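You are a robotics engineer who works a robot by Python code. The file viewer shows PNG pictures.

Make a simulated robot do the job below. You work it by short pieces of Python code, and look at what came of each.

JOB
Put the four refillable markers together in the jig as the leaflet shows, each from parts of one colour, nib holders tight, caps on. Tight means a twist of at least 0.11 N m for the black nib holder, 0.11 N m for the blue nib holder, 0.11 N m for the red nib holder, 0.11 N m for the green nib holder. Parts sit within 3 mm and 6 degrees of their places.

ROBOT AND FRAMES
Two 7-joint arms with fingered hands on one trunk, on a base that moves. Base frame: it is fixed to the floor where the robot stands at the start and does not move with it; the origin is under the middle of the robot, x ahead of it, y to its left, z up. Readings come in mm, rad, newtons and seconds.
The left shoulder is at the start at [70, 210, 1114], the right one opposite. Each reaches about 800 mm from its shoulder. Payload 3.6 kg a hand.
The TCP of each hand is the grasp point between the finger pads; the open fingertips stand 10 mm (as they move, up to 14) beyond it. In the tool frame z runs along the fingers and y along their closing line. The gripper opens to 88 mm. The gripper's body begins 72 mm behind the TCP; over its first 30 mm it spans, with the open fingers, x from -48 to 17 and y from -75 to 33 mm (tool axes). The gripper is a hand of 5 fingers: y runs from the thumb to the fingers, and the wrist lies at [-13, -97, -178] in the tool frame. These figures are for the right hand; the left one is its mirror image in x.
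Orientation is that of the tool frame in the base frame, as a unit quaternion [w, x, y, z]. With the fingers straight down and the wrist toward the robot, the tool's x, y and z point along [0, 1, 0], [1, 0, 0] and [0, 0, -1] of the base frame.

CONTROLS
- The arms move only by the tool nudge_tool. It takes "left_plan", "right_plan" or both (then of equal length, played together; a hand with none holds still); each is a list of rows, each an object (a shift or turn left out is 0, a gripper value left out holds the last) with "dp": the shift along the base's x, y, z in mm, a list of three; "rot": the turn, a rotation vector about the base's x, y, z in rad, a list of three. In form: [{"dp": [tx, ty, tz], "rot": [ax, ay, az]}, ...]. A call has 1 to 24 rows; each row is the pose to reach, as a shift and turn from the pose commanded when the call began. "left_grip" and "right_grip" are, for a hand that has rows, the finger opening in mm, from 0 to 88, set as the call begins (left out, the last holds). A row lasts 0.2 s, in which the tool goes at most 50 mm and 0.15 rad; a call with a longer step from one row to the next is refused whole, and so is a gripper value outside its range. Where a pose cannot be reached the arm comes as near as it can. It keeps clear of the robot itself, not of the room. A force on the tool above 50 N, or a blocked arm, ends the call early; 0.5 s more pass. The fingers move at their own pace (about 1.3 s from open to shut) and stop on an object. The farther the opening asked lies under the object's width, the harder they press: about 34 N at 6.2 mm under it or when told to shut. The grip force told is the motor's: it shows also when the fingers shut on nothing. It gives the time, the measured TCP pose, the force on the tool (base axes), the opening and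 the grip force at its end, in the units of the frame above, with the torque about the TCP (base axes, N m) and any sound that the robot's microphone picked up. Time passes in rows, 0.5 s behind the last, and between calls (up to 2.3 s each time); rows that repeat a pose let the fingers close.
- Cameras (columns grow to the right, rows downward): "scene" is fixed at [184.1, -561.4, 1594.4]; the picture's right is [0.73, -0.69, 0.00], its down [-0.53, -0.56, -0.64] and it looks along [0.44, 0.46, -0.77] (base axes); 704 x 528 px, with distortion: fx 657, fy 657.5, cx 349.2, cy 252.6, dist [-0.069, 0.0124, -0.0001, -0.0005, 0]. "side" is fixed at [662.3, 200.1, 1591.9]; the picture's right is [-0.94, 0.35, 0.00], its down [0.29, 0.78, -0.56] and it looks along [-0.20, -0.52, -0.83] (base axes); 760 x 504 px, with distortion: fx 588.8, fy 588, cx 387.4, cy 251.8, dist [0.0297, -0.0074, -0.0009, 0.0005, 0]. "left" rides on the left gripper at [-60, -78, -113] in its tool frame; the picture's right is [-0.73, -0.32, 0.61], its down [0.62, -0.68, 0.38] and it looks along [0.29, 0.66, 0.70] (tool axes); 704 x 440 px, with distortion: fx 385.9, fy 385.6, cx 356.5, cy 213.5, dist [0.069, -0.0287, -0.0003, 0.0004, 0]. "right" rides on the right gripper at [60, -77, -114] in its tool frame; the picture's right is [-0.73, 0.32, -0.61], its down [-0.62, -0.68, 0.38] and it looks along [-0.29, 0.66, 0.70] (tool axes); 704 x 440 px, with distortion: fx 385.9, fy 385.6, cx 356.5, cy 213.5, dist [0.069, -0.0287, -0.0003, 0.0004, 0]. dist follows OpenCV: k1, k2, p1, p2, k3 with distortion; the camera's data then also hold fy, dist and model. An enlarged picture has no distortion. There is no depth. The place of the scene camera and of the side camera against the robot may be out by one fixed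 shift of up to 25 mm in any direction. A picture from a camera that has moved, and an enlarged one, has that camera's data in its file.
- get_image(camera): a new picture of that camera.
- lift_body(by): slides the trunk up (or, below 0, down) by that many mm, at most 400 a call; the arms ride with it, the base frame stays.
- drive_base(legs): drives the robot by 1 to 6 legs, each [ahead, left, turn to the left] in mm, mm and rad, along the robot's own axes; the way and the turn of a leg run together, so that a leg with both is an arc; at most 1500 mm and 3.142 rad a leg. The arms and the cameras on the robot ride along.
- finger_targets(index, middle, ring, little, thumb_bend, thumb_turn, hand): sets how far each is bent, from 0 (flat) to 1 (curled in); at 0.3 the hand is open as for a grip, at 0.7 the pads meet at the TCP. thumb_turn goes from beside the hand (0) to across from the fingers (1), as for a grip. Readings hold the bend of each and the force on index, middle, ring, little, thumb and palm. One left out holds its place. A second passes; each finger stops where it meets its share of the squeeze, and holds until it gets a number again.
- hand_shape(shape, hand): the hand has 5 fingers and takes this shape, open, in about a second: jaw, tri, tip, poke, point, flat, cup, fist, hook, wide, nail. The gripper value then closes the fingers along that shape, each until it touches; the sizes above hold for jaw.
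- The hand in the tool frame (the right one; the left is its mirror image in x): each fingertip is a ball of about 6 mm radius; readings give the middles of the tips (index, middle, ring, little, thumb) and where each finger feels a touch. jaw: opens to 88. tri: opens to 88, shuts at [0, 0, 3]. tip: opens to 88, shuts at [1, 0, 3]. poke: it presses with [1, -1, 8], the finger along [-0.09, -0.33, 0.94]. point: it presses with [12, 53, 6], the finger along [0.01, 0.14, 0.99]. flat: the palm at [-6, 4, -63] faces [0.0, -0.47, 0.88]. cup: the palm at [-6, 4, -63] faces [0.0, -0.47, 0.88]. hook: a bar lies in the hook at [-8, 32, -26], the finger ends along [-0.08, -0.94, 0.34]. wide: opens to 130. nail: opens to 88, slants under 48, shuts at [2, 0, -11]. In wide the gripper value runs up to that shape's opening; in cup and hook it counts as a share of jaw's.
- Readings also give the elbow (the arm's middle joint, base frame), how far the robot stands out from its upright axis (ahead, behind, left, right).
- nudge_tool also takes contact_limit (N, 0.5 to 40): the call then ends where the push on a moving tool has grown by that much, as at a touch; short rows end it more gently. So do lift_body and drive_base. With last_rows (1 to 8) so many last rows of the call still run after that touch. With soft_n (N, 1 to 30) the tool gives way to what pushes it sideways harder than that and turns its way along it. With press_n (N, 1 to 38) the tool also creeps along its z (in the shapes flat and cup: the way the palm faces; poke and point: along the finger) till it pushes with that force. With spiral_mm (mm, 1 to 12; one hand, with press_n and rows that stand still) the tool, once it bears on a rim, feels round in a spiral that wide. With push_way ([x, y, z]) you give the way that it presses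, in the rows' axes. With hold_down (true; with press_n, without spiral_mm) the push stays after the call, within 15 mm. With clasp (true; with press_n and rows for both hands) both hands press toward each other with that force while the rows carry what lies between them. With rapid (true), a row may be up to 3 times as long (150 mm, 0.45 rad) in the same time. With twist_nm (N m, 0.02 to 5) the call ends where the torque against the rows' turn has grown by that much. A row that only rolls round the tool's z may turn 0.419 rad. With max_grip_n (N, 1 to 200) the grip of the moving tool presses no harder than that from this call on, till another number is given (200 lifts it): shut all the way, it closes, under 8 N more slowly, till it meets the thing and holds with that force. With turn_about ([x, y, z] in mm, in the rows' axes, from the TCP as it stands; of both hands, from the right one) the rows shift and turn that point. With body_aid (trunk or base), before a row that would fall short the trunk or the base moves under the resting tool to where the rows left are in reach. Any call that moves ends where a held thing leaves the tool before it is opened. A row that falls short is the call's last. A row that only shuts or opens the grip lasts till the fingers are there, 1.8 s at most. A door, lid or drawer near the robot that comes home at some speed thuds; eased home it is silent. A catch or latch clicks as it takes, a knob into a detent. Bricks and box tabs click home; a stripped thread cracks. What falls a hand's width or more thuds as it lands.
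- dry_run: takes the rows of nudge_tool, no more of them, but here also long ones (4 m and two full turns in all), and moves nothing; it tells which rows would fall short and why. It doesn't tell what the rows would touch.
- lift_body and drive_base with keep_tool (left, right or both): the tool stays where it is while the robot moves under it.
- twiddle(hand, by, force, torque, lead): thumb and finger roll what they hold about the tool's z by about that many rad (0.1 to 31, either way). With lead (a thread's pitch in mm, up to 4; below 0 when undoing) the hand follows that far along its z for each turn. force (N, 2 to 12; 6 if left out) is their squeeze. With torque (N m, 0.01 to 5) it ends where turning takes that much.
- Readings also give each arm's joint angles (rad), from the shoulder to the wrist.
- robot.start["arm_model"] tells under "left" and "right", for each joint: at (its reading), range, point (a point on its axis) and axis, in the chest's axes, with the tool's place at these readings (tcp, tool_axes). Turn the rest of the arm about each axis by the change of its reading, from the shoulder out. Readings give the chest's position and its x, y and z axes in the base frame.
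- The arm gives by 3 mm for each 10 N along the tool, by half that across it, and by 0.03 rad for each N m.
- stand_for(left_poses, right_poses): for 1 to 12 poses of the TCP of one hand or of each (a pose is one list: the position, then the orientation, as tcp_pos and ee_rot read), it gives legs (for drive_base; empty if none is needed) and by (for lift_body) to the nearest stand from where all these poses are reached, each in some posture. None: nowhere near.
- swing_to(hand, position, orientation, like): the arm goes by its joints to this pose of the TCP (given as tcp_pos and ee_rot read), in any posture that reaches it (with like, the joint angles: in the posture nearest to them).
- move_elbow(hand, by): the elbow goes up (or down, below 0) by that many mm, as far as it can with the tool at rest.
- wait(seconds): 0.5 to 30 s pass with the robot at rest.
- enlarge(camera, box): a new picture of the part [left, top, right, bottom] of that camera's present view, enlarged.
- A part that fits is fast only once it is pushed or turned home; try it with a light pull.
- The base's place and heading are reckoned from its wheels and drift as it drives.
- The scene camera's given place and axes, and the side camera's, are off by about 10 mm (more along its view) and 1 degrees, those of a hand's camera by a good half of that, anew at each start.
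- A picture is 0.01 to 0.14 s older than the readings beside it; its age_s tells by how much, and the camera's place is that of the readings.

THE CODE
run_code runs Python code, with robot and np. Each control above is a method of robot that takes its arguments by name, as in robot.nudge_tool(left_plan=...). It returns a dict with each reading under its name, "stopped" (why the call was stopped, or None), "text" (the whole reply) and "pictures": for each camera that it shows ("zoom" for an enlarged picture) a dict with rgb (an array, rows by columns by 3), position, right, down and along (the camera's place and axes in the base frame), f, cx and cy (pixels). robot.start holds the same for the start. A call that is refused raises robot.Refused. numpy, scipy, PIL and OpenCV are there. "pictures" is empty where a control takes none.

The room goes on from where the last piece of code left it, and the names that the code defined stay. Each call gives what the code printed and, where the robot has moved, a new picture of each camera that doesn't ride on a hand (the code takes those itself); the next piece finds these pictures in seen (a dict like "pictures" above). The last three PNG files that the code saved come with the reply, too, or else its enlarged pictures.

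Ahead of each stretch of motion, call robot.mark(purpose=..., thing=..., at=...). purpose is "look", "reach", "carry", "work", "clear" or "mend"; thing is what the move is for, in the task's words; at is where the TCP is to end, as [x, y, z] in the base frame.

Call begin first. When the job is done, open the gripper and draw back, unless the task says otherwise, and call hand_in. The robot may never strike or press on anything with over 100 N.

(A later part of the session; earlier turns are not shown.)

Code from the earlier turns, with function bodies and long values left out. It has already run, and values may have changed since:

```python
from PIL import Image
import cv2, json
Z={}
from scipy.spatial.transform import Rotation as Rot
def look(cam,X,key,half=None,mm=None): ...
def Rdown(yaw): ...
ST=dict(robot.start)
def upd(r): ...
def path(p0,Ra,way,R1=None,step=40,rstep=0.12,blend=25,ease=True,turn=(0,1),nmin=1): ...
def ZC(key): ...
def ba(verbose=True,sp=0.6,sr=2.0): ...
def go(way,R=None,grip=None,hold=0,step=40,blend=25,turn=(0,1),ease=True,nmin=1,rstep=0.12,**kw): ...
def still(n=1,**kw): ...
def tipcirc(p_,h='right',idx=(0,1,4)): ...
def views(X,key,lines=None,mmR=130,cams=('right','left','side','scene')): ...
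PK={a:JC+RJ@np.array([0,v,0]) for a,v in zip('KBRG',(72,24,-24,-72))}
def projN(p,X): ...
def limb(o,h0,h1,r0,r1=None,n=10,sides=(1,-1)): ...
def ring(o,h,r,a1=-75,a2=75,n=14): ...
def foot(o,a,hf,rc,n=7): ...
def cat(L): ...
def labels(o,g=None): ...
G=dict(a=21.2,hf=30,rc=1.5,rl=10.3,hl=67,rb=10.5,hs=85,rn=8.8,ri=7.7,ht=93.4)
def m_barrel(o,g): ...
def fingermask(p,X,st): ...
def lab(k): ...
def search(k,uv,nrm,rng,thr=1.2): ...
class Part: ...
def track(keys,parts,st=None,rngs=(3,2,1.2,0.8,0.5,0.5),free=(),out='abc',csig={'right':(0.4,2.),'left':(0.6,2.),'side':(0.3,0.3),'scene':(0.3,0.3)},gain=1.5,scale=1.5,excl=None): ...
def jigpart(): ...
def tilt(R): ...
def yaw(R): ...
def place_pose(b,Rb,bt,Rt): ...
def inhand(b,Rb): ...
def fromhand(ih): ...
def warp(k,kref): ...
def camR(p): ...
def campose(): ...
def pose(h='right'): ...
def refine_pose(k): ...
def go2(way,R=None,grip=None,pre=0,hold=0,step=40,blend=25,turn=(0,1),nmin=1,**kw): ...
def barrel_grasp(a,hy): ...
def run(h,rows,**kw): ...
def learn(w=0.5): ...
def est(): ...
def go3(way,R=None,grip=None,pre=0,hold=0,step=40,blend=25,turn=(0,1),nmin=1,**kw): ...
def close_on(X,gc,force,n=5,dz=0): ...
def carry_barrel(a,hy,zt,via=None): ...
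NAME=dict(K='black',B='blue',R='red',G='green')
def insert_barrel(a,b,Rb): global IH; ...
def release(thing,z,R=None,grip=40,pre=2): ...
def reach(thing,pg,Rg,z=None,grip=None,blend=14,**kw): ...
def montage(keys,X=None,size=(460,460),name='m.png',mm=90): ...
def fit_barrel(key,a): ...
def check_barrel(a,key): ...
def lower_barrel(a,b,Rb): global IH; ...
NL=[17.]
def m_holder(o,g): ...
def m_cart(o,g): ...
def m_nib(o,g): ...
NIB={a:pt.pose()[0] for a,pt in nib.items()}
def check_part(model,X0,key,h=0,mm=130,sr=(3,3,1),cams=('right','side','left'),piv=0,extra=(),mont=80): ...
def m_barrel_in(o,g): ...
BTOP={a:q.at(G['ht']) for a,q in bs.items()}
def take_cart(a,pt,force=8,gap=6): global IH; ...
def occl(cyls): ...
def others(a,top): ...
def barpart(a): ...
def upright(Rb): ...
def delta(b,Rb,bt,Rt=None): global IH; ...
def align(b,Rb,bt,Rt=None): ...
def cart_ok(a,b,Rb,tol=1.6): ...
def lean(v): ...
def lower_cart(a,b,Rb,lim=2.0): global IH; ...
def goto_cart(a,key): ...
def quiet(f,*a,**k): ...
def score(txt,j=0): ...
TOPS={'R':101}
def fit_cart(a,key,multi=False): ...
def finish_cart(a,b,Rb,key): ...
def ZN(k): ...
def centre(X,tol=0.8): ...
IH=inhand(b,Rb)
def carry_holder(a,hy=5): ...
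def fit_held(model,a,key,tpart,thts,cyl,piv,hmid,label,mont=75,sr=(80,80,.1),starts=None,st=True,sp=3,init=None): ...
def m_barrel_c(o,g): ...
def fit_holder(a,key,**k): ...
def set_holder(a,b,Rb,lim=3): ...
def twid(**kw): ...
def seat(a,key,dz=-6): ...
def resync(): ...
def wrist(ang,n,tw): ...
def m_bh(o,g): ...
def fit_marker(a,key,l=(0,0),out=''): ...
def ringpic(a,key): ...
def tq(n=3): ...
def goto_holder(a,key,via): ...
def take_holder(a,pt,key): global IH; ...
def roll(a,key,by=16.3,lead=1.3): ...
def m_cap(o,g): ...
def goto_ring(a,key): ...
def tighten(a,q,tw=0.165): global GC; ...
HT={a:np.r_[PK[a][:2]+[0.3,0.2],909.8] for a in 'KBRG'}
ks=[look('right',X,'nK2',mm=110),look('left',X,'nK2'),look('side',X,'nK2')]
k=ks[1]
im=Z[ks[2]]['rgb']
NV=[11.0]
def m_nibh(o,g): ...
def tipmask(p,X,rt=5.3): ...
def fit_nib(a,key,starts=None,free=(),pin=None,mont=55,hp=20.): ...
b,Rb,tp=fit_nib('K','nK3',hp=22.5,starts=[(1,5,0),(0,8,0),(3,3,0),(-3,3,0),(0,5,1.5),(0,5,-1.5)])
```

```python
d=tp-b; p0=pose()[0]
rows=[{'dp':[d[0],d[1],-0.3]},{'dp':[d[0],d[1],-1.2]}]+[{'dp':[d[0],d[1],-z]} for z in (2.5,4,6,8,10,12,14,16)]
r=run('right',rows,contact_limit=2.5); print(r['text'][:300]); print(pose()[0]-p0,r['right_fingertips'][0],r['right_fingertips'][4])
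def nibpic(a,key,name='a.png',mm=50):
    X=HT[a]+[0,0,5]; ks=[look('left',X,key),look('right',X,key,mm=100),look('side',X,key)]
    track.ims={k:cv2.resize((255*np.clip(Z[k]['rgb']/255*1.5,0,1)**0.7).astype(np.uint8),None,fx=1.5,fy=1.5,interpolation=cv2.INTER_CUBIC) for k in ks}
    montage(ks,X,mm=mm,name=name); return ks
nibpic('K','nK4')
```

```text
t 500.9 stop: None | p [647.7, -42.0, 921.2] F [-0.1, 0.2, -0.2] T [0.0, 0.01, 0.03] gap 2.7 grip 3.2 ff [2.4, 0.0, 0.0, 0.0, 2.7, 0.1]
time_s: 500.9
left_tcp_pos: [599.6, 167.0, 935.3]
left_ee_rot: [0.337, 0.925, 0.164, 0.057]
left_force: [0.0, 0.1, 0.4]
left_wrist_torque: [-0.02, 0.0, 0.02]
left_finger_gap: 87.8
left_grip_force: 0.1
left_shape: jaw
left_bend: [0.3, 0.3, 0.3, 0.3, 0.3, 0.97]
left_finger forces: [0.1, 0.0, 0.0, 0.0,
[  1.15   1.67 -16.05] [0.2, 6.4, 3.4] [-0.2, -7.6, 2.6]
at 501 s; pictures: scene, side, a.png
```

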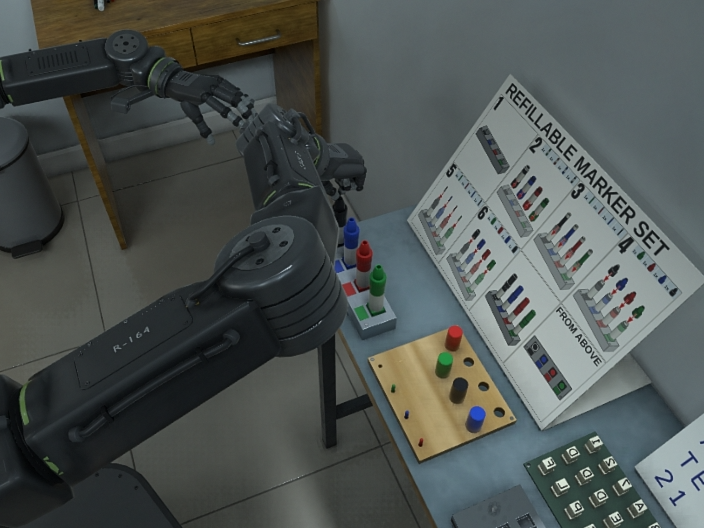

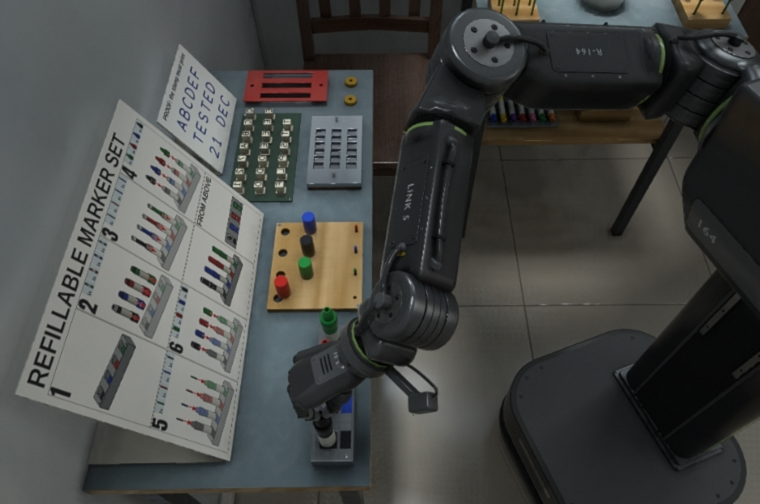

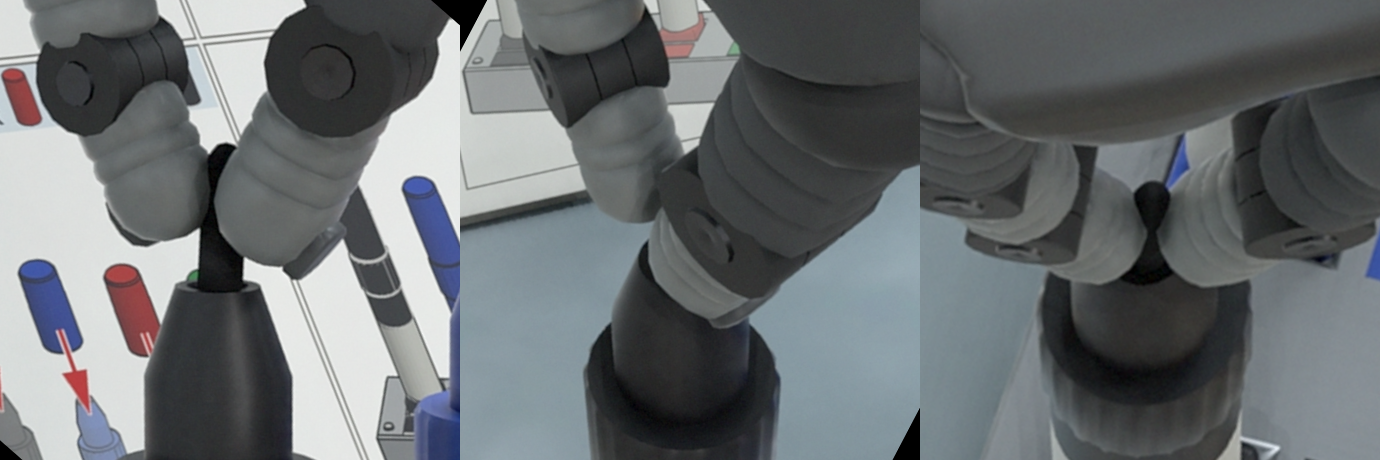

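```python
li=robot.get_image(camera='left')['pictures']['left']['rgb']; Image.fromarray(cv2.resize(li,None,fx=2,fy=2,interpolation=cv2.INTER_CUBIC)).save('a.png')
z=robot.enlarge(camera='left',box=[385,185,502,258])['pictures']['zoom']['rgb']; Image.fromarray(cv2.resize(z,None,fx=2,fy=2,interpolation=cv2.INTER_CUBIC)).save('b.png')
ri=robot.get_image(camera='right')['pictures']['right']['rgb']; Image.fromarray(cv2.resize(ri,None,fx=2,fy=2,interpolation=cv2.INTER_CUBIC)).save('c.png')
```

```text
at 501 s; pictures: a.png, b.png, c.png
```

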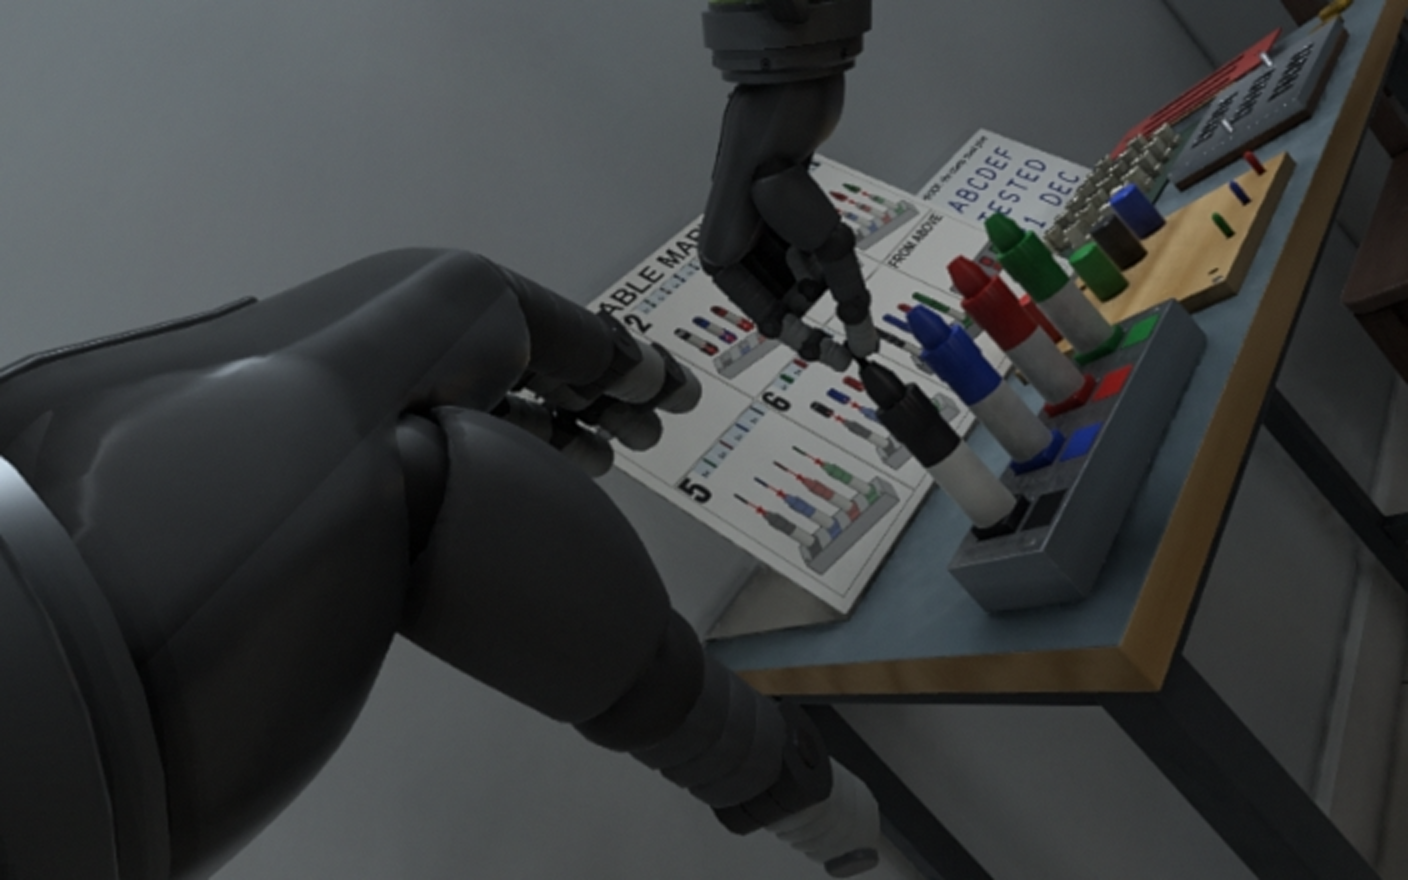

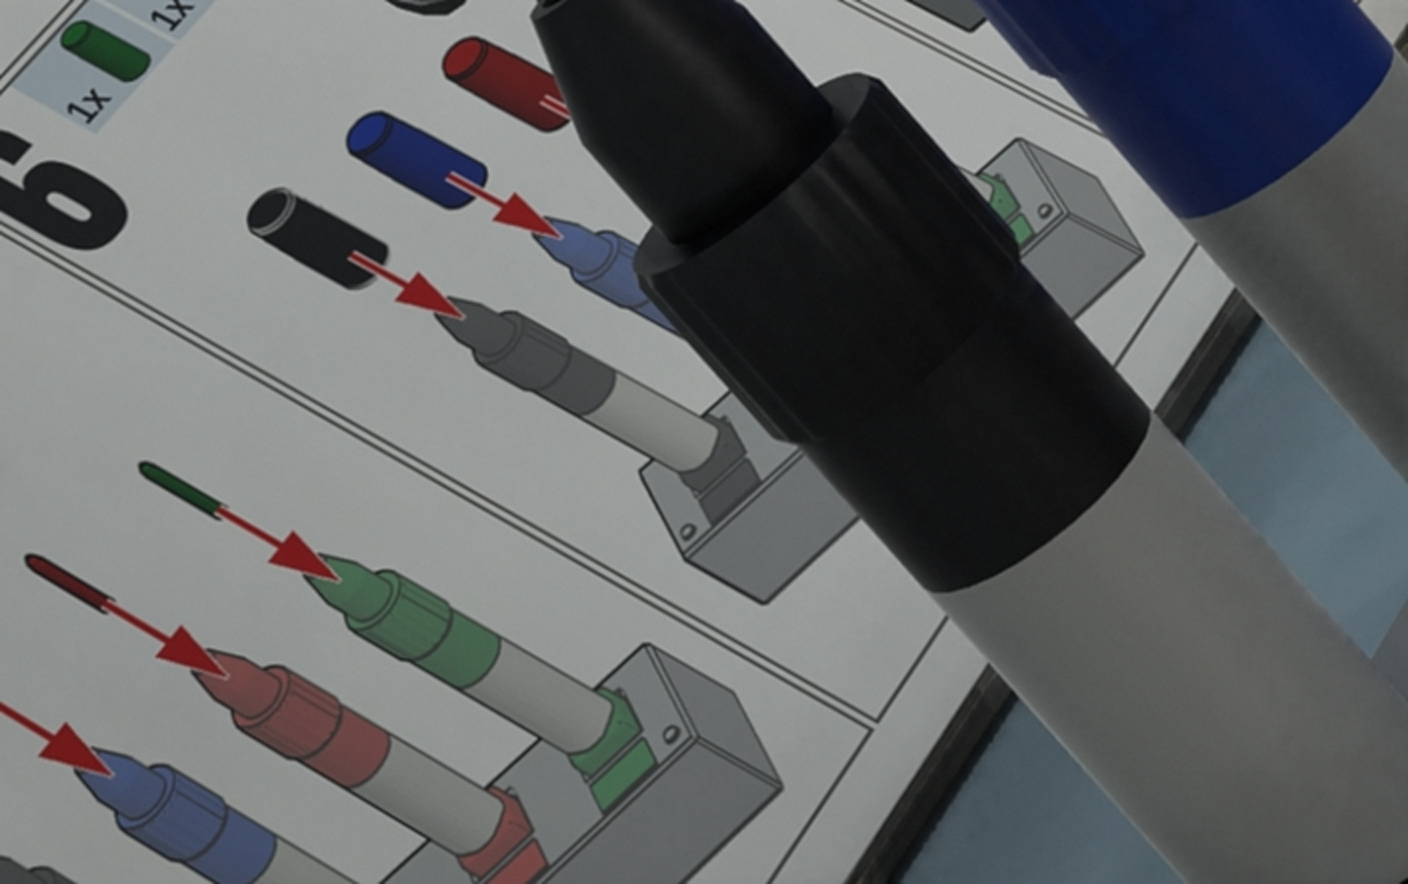

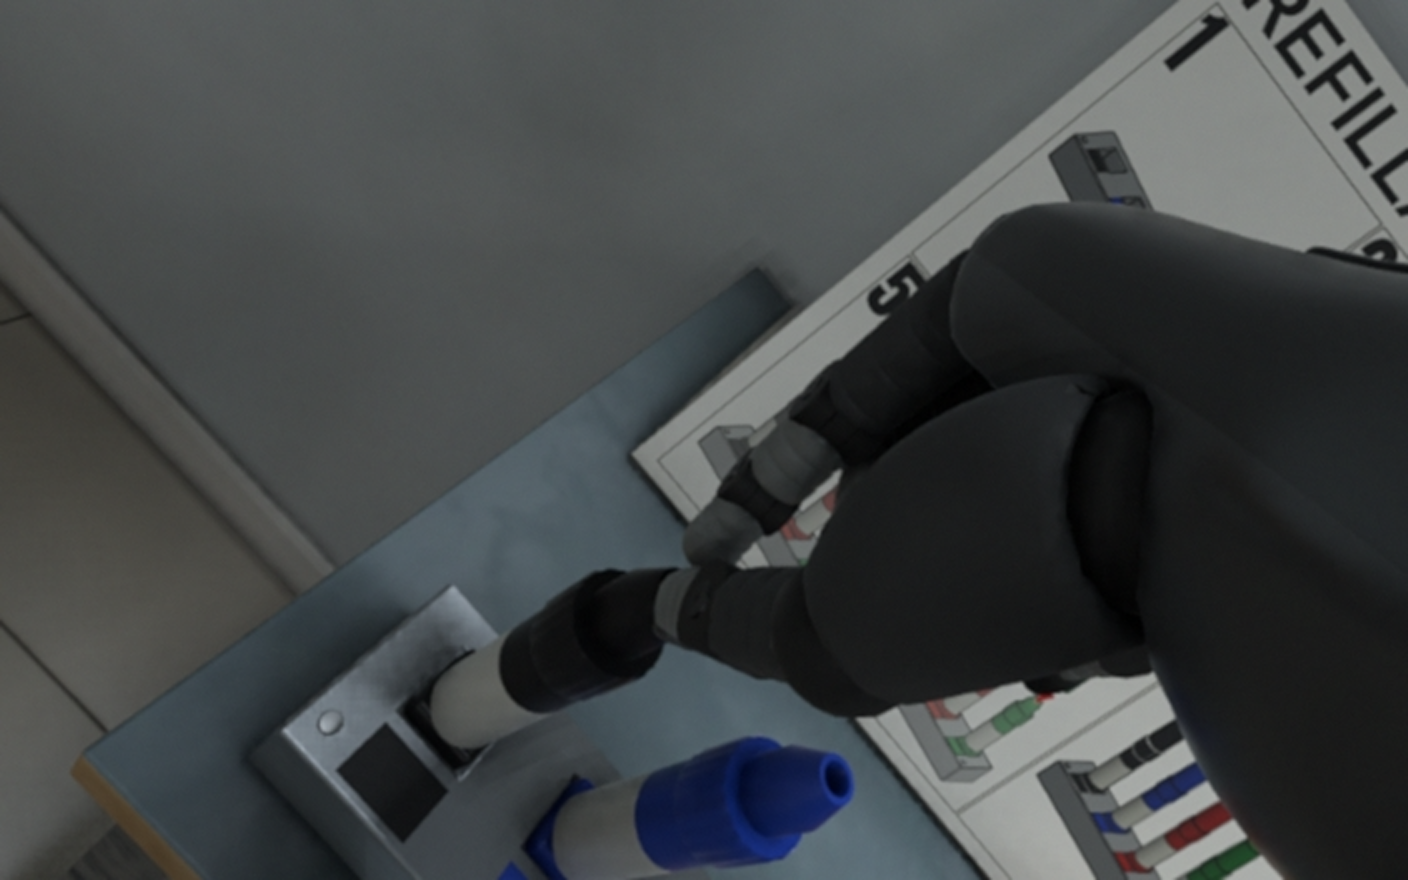

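```python
p0=pose()[0]; robot.mark(purpose='work',thing='black nib',at=(p0-[0,0,4]).tolist())
rows=[{'dp':[0,0,-z]} for z in (0.5,1,1.5,2,2.5,3,3.5,4,4.5,5,5.5,6)]
r=run('right',rows,contact_limit=5,max_grip_n=9); print([l for l in r['text'].split('\n') if not l.startswith(('left','right_j','chest'))][:30]); print(pose()[0]-p0)
nibpic('K','nK5')
```

```text
t 504.0 stop: None | p [648.1, -41.7, 915.2] F [-0.6, 0.8, 2.6] T [0.01, -0.02, 0.03] gap 1.6 grip 8.2 ff [5.0, 0.0, 0.0, 0.1, 5.4, 0.0]
['time_s: 504.0', 'right_tcp_pos: [648.1, -41.7, 915.2]', 'right_ee_rot: [0.029, 0.738, 0.673, 0.036]', 'right_force: [-0.6, 0.8, 2.6]', 'right_wrist_torque: [0.01, -0.02, 0.03]', 'right_finger_gap: 1.6', 'right_grip_force: 8.2', 'right_shape: tip', 'right_bend: [0.69, 0.99, 1.0, 1.0, 0.71, 1.0]', 'right_finger forces: [5.0, 0.0, 0.0, 0.1, 5.4, 0.0]', 'right_fingertips: [[0.7, 6.7, 3.2], [-6.9, -2.8, -46.8], [-20.5, -4.1, -53.2], [-31.1, -5.5, -56.9], [-0.3, -4.6, 1.8]]', 'right_touch: [[-0.2, 3.6, 2.2], -, -, -, [0.5, -1.2, 2.4]]', 'right_elbow: [367.2, -273.6, 1164.8]', "right joints allow a turn about the tool's z of: [1.047, -1.745]", 'trunk travel left (down, up): [-644.0, 296.0]', 'robot x, y, heading: [-1.9, -0.1, -0.003]', 'stands out: [677.0, 267.0, 507.0, 349.0]', 'heard: snap']
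[-0.51  0.43 -4.52]
at 504 s; pictures: scene, side, a.png
```

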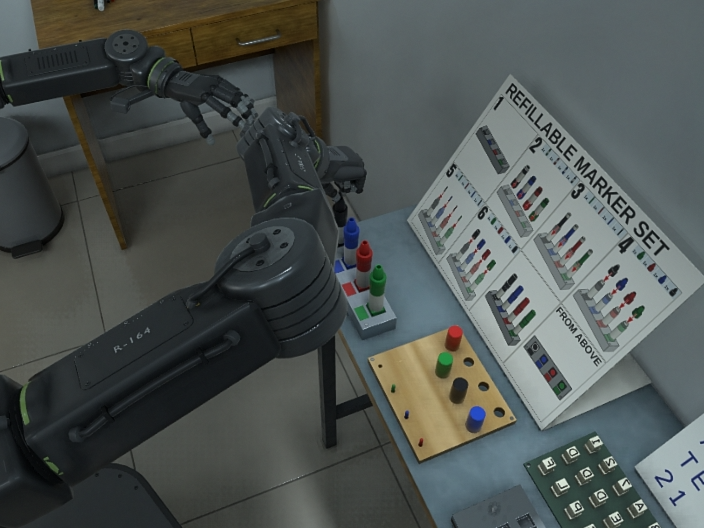

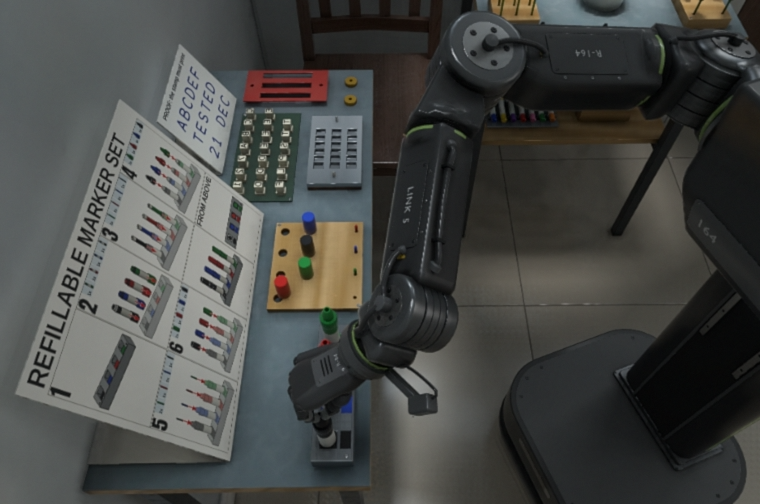

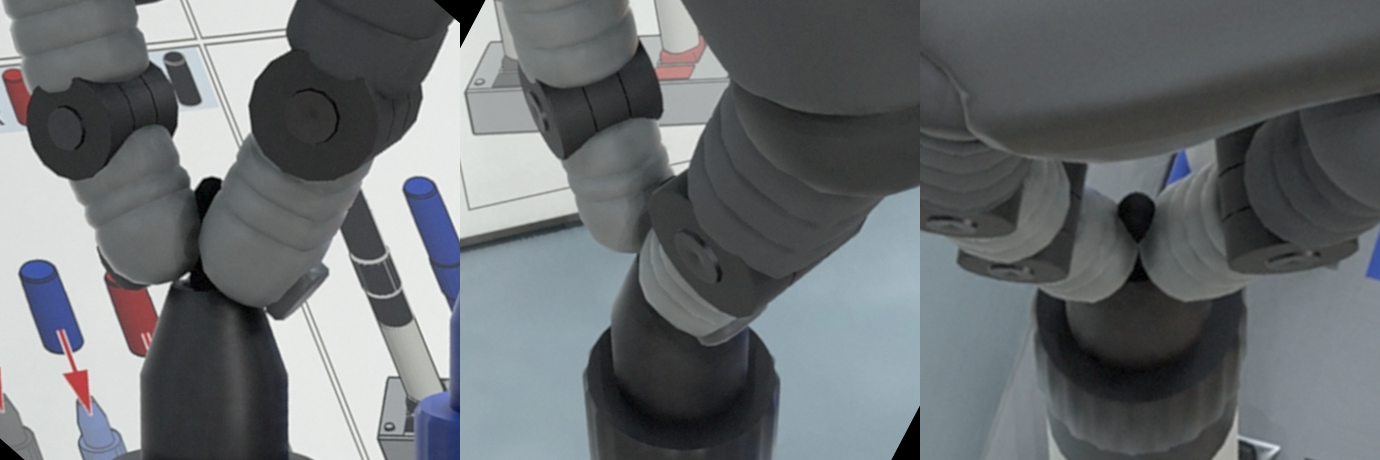

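```python
def heard(r): return [l for l in r['text'].split('\n') if l.startswith('heard')]
def marker_z(a,key,model=None):
    ks=[look('left',BTOP[a]-[0,0,15],key,mm=210),look('side',BTOP[a]-[0,0,20],key)]
    q=Part(model or m_bh,PK[a]-[0,0,22.8],sp=(1,1,3),sr=(40,40,.1),piv=12); _,t=quiet(track,ks,[q,jigpart()],st=ST,out='',excl=occl(others(a,TOPS)))
    print('   ',score(t),'foot - pocket',q.pose()[0]-PK[a],'lean',q.pose()[1][:2,2]*57.3); return q
marker_z('K','nK5z')
r=run('right',[{'dp':[0,0,z]} for z in (1.5,3,4.5)]); print(heard(r))
q=marker_z('K','nK6z'); nibpic('K','nK6')
```

```text
(179, 199) foot - pocket [  0.48  -0.08 -23.88] lean [ 0.36 -0.22]
t 505.2 stop: None | p [647.9, -41.3, 920.1] F [-0.8, 0.0, -0.7] T [0.01, 0.02, 0.04] gap 0.8 grip 4.1 ff [0.1, 0.0, 0.0, 0.0, 0.0, 0.0]
[]
    (180, 202) foot - pocket [  0.33   0.58 -23.28] lean [ 0.65 -2.84]
at 505 s; pictures: scene, side, a.png
```

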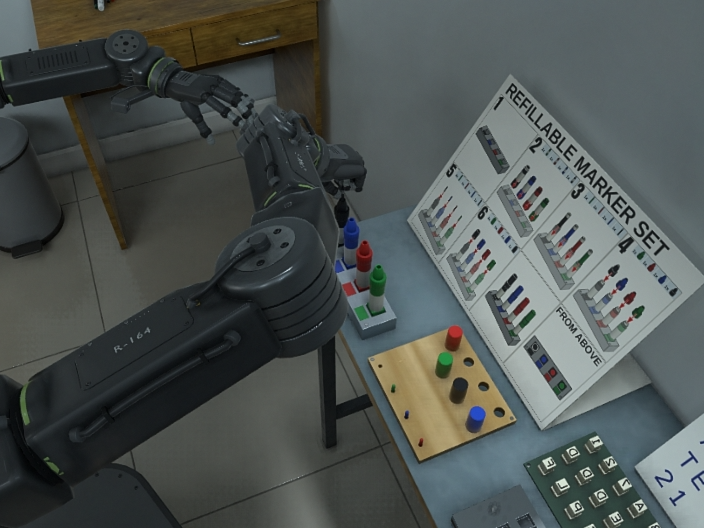

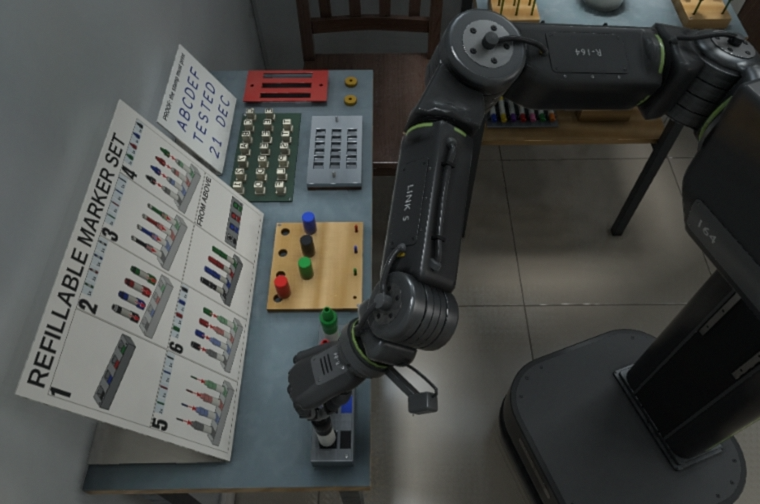

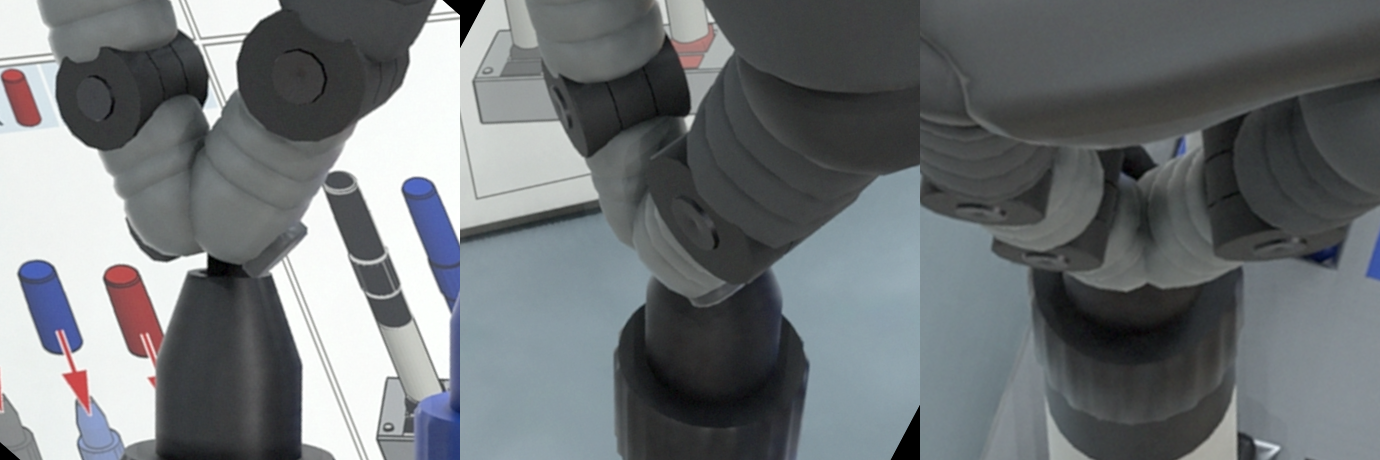

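```python
r=release('black nib',942,Rdown(-5),grip=16,pre=2); print(heard(r))
q=marker_z('K','nK7z')
G['NP']=12.0
def m_bhn(o,g):
    X,T,V=m_bh(o,g); top=122.1+g['NP']; r=g['Nr']
    c=np.array([0,0,top-3.4]); S=np.array([r,r,3.4]); v=(o-c)/S; v/=np.linalg.norm(v); e1=np.cross(v,[0,0,1.]); e1/=np.linalg.norm(e1); e2=np.cross(e1,v); a=np.radians(np.linspace(10,170,11))
    return cat([(X[:-18],T[:-18],V[:-18]),ring(o,122.1,g['Hrt'],-80,80,6),limb(o,123.5,129,r,n=5),(c+S*(np.outer(np.cos(a),e1)+np.outer(np.sin(a),e2)),S*(np.outer(-np.sin(a),e1)+np.outer(np.cos(a),e2)),np.ones(11,bool))])
def nib_height(a,key,cams=('left','right','side')):
    X=HT[a]+[0,0,3]; ks=[look(c,X,key,mm=110 if c=='right' else None) for c in cams]+[look('left',X-[0,0,45],key+'w',mm=240)]
    q=Part(m_bhn,PK[a]+[0.3,0.2,-23.7],sp=(1,1,1),sr=(20,20,.1),piv=12); g,t=quiet(track,ks,[q,jigpart()],st=ST,out='',excl=occl(others(a,TOPS)),free=['NP'],rngs=(2,1.5,1,.7,.5,.5))
    montage(ks[:len(cams)],X,mm=50); print('   ',a,score(t),'nib stands out %.2f'%g['NP'],'foot - pocket',q.pose()[0]-PK[a],'lean',q.pose()[1][:2,2]*57.3); return q
nib_height('K','nK7')
```

```text
t 507.1 stop: None | p [648.8, -40.6, 942.7] F [-0.2, 0.4, 0.3] T [0.02, 0.01, 0.01] gap 17.3 grip 0.2 ff [0.0, 0.1, 0.0, 0.0, 0.0, 0.0]
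   rows 3 err [ 0.23 -1.2  -0.54] rot err mrad [-3.19 -3.47  2.74]
[]
    (216, 246) foot - pocket [  0.1    0.28 -23.99] lean [ 0.07 -0.1 ]
    K (407, 460) nib stands out 11.41 foot - pocket [  0.08   0.07 -24.01] lean [0.07 0.04]
at 507 s; pictures: scene, side, m.png
```

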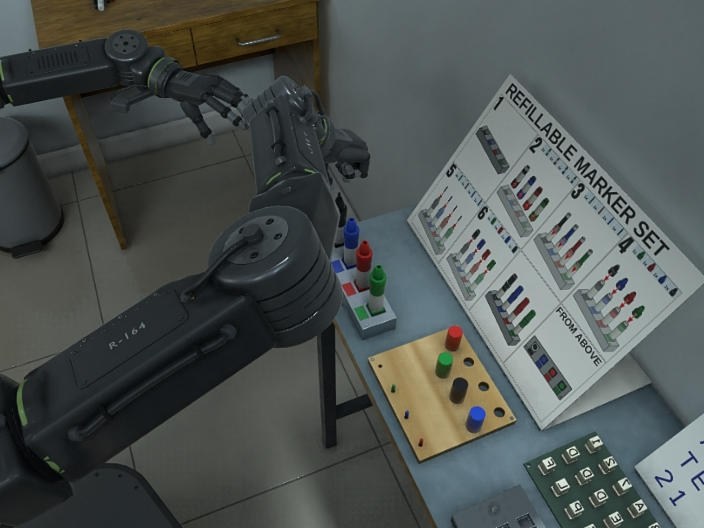

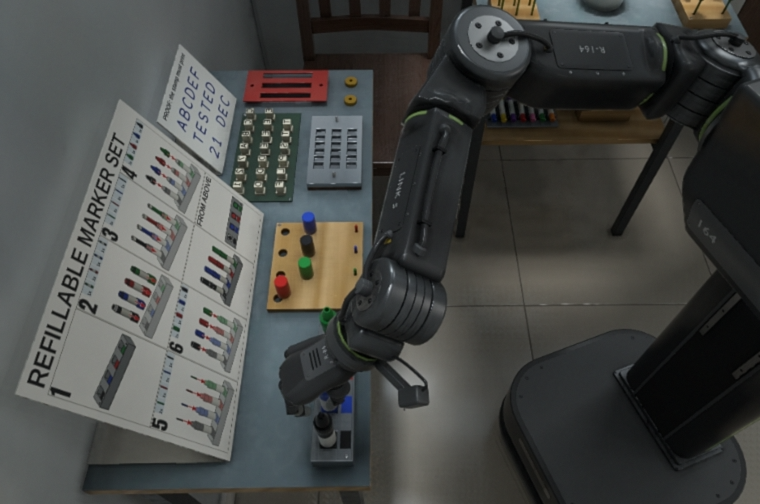

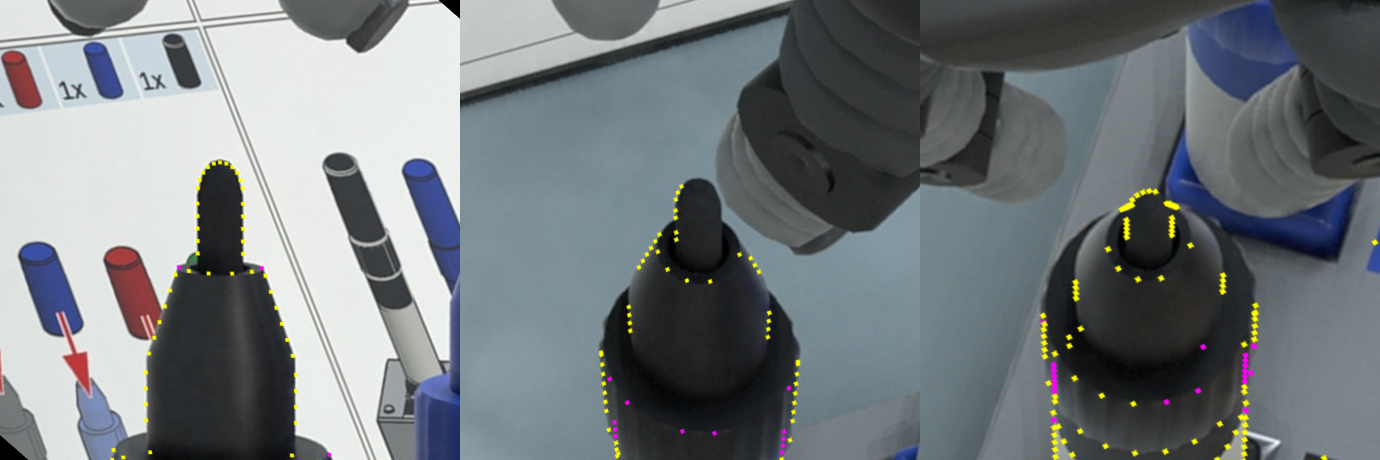

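```python
def Rfor(yw,ut):
    R=Rdown(yw); u=R@np.array(ut,float); u/=np.linalg.norm(u); v=np.cross(u,[0,0,1.]); return Rot.from_rotvec(v/np.linalg.norm(v)*np.arcsin(np.linalg.norm(v))).as_matrix()@R
Rn=Rfor(-5,[0,5.0,-57.1]); GC=np.array([0.9,0.0,2.5])
def reach_nib(a):
    X=NIB[a]-[0,0,6.0]; pg=X-Rn@GC; p,_=est()
    robot.mark(purpose='reach',thing=NAME[a]+' nib',at=pg.tolist())
    u=(p-pg)[:2]/np.linalg.norm((p-pg)[:2])
    r=go3([np.r_[pg[:2]+u*22,925],[pg[0],pg[1],850],pg],Rn,grip=16,blend=25,step=38,turn=(0,.6))
    NL[0]=16.6; return check_part(m_nib,NIB[a],'n%s0'%a,h=-6.0,mm=110,piv=-16,mont=60)
pt=reach_nib('B')
```

```text
t 510.8 stop: None | p [511.2, -325.8, 808.2] F [0.2, -0.3, 0.8] T [0.01, -0.04, -0.02] gap 17.3 grip 0.1 ff [0.0, 0.0, 0.0, 0.0, 0.1, 0.1]
   rows 13 err [1.7  0.42 2.27] rot err mrad [ 0.92 -1.4   1.06]
inliers {('R_nB0', 0): '24/25', ('si_nB0', 0): '29/29', ('L_nB0', 0): '27/29'}
cam nuis {'left': [0.1, -0.1, -0.1, 0.6, 1.1, -0.0], 'right': [-0.4, 0.8, -0.1, -1.0, -0.5, 0.0], 'side': [-0.0, 0.1, -0.0, -0.1, -0.0, -0.0]}
part in hand [ 0.52 -0.82  3.87] wanted [0.9 0.  2.5]
   true-cmd [ 1.06 -1.32  1.47] [  0.08  -2.8  -10.68]
at 511 s; pictures: scene, side, m.png
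```

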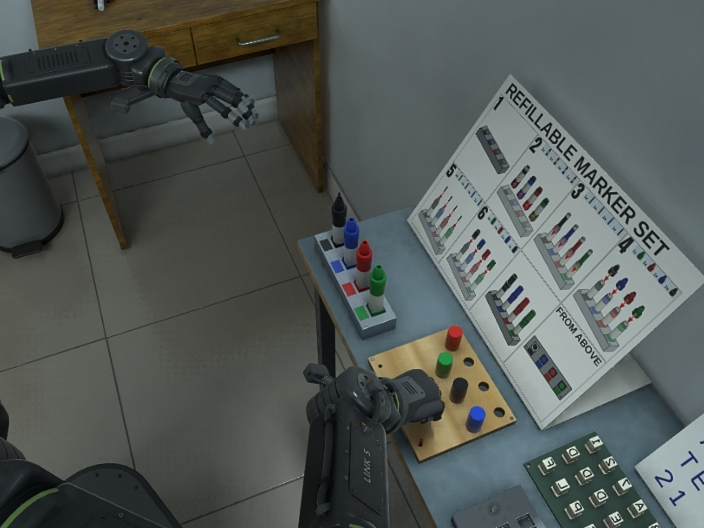

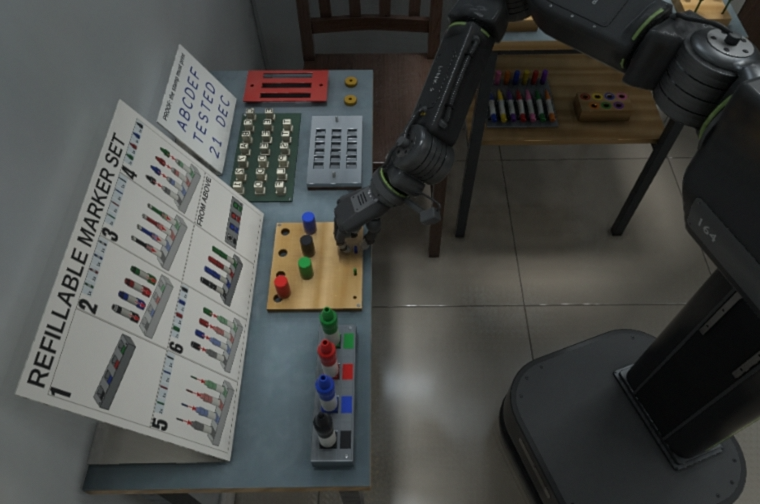

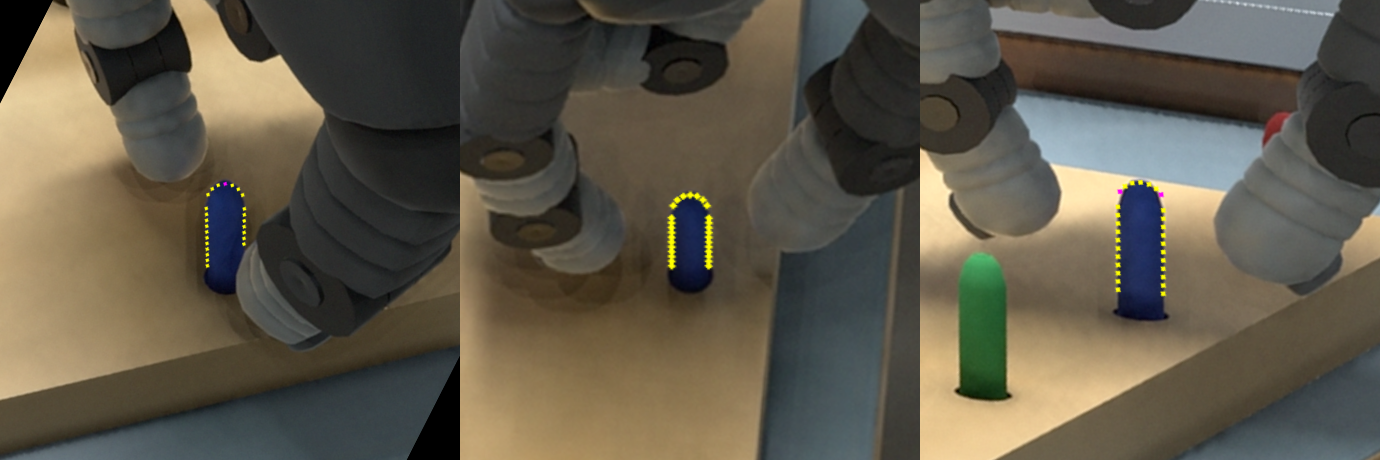

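```python
GC=np.array([0.9,0.4,2.5])
def pinch_nib(a,pt):
    p,R=pose(); dz=float(np.clip((pt.at(-5.5)-(p+R@GC))[2],-2,1))
    r=close_on(pt.at(-5.5),GC,6,n=5,dz=dz); print(r['right_fingertips'][0],r['right_fingertips'][4],r.get('right_touch'))
    X=NIB[a]-[0,0,6]; ks=[look('left',X,'n%s1'%a),look('right',X,'n%s1'%a,mm=100),look('side',X,'n%s1'%a)]
    track.ims={k:cv2.resize((255*np.clip(Z[k]['rgb']/255*1.5,0,1)**0.7).astype(np.uint8),None,fx=1.5,fy=1.5,interpolation=cv2.INTER_CUBIC) for k in ks}
    montage(ks,X,mm=50,name='a.png'); return r
r=pinch_nib('B',pt)
```

```text
centring [-1.12 -0.28 -0.98]
t 512.4 stop: None | p [509.6, -326.3, 807.2] F [1.0, -0.1, 0.6] T [0.03, 0.01, -0.03] gap 0.2 grip 5.8 ff [5.5, 0.0, 0.1, 0.0, 5.1, 0.0]
[2.1, 5.2, 3.8] [-0.1, -8.3, 2.1] [[1.1, 2.0, 4.2], None, None, None, [1.7, -2.4, 2.8]]
at 512 s; pictures: scene, side, a.png
```

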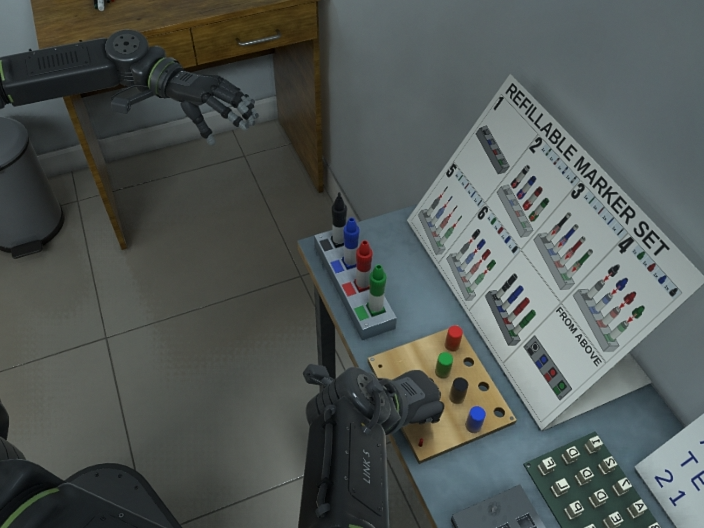

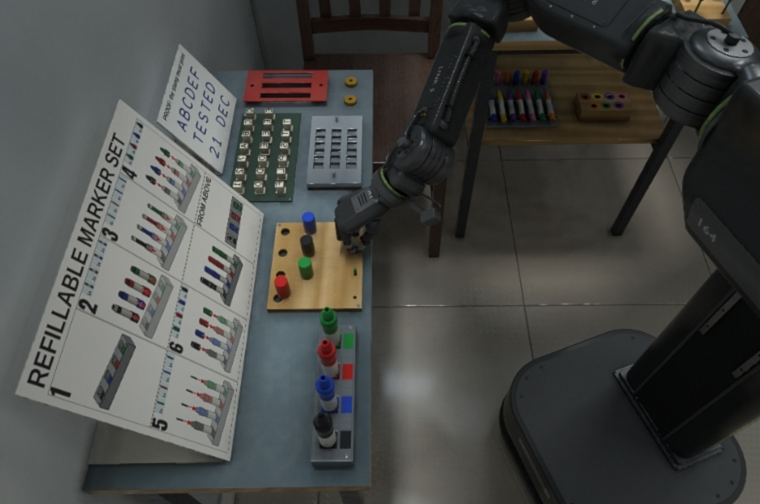

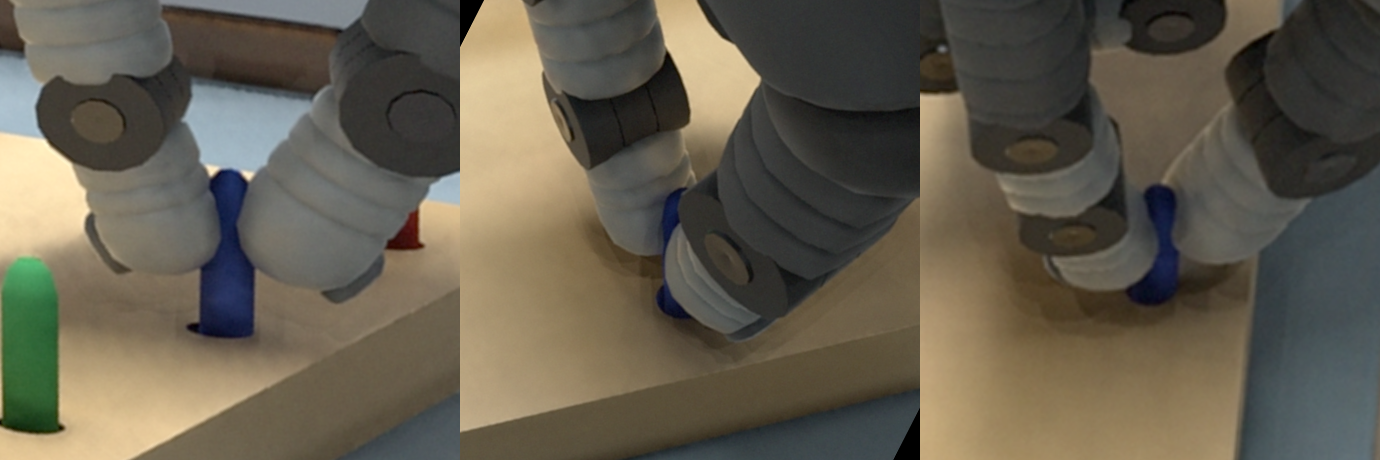

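```python
def carry_nib(a,dx=0.4,zc=947):
    p,R=est(); tgt=np.r_[HT[a][:2],909.6+3.5+23.6]-R@np.array([0.4,0.0,2.5])+[0.8,0.5,1.2]
    robot.mark(purpose='carry',thing=NAME[a]+' nib',at=tgt.tolist())
    rows=[{'dp':[dx,0,4]},{'dp':[dx,0,10]},{'dp':[dx,0,20]}]; p1=p+[dx,0,20]
    u=(tgt-p)[:2]/np.linalg.norm((tgt-p)[:2])
    rest=path(p1,R,[np.r_[p[:2]+u*4,860],np.r_[p[:2]+u*25,zc],[tgt[0],tgt[1],zc],tgt],None,step=35,blend=30)
    rows+=[{'dp':(np.array(w['dp'])+p1-p).tolist()} for w in rest]
    r=run('right',rows); print(len(rows),r['right_fingertips'][0],r['right_fingertips'][4],r.get('right_touch'),heard(r))
    return fit_nib(a,'n%s2'%a,hp=23.6,starts=[(0,5,0),(0,9,0),(4,5,0),(-4,5,0),(0,1,0),(0,5,1.5),(0,5,-1.5),(8,5,0),(-8,5,0)])
b,Rb,tp=carry_nib('B')
```

```text
t 517.2 stop: None | p [630.3, -86.8, 939.9] F [0.9, 1.2, 0.0] T [0.0, -0.01, 0.03] gap 0.7 grip 5.3 ff [4.9, 0.0, 0.1, 0.0, 4.9, 0.0]
16 [2.1, 5.2, 3.8] [1.2, -7.8, 1.9] [[2.4, 1.2, 2.4], None, None, None, [2.3, -3.8, 3.6]] []
[82, 123] (123, 129) (376, 426) foot - hole [-2.61  1.92  4.68] lean [ 3.54 -0.11] marker lean [0.17 0.1 ] | grip in hand [ 1.72 -1.53  0.83] [  0.2    8.62 -56.65] {}
   true-cmd [ 0.35 -1.57 -1.09] [ -1.11  -4.31 -10.58]
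at 517 s; pictures: scene, side, m.png
```

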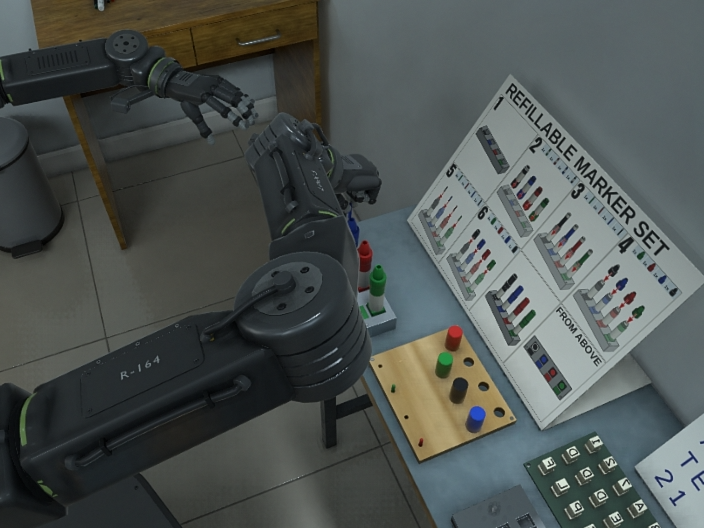

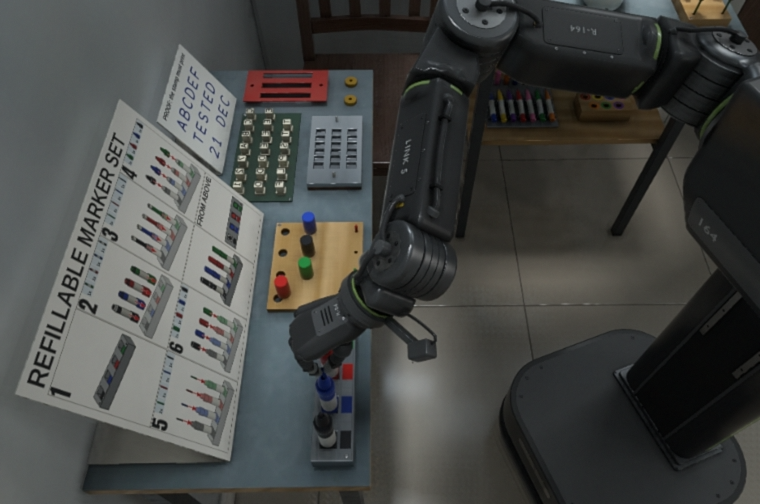

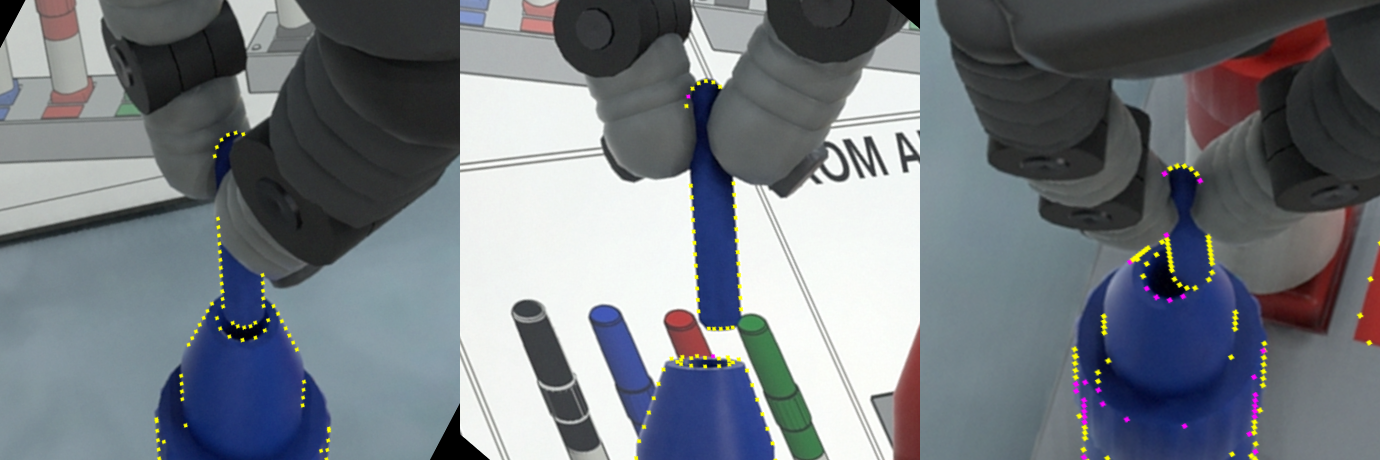

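```python
def align_nib(a,b,Rb,tp,key):
    r=align(b,Rb,tp+[0,0,1.8]); u=IH[1][:,2]; lx,ly=np.degrees(np.arctan(u[:2]/-u[2])); pin=IH[0]+u*23.6
    return fit_nib(a,key,hp=23.6,pin=pin,starts=[(lx,ly,0),(lx,ly+3,0),(lx,ly-3,0),(lx+3,ly,0),(lx-3,ly,0),(lx,ly,1.5),(lx,ly,-1.5)])
b,Rb,tp=align_nib('B',b,Rb,tp,'nB3')
```

```text
t 518.2 stop: None | p [632.5, -89.6, 938.4] F [-0.1, 0.4, 0.0] T [-0.01, 0.0, 0.02] gap 0.7 grip 5.9 ff [4.9, 0.1, 0.0, 0.0, 4.8, 0.0]
[121] (121, 125) (377, 430) foot - hole [ 1.04 -0.4   3.22] lean [-0.23  0.63] marker lean [0.11 0.16] | grip in hand [ 1.84 -1.68  0.5 ] [  0.5    8.14 -56.72] {}
   true-cmd [ 1.42 -1.81  0.05] [ -5.44  -0.45 -12.36]
at 518 s; pictures: scene, side, m.png
```

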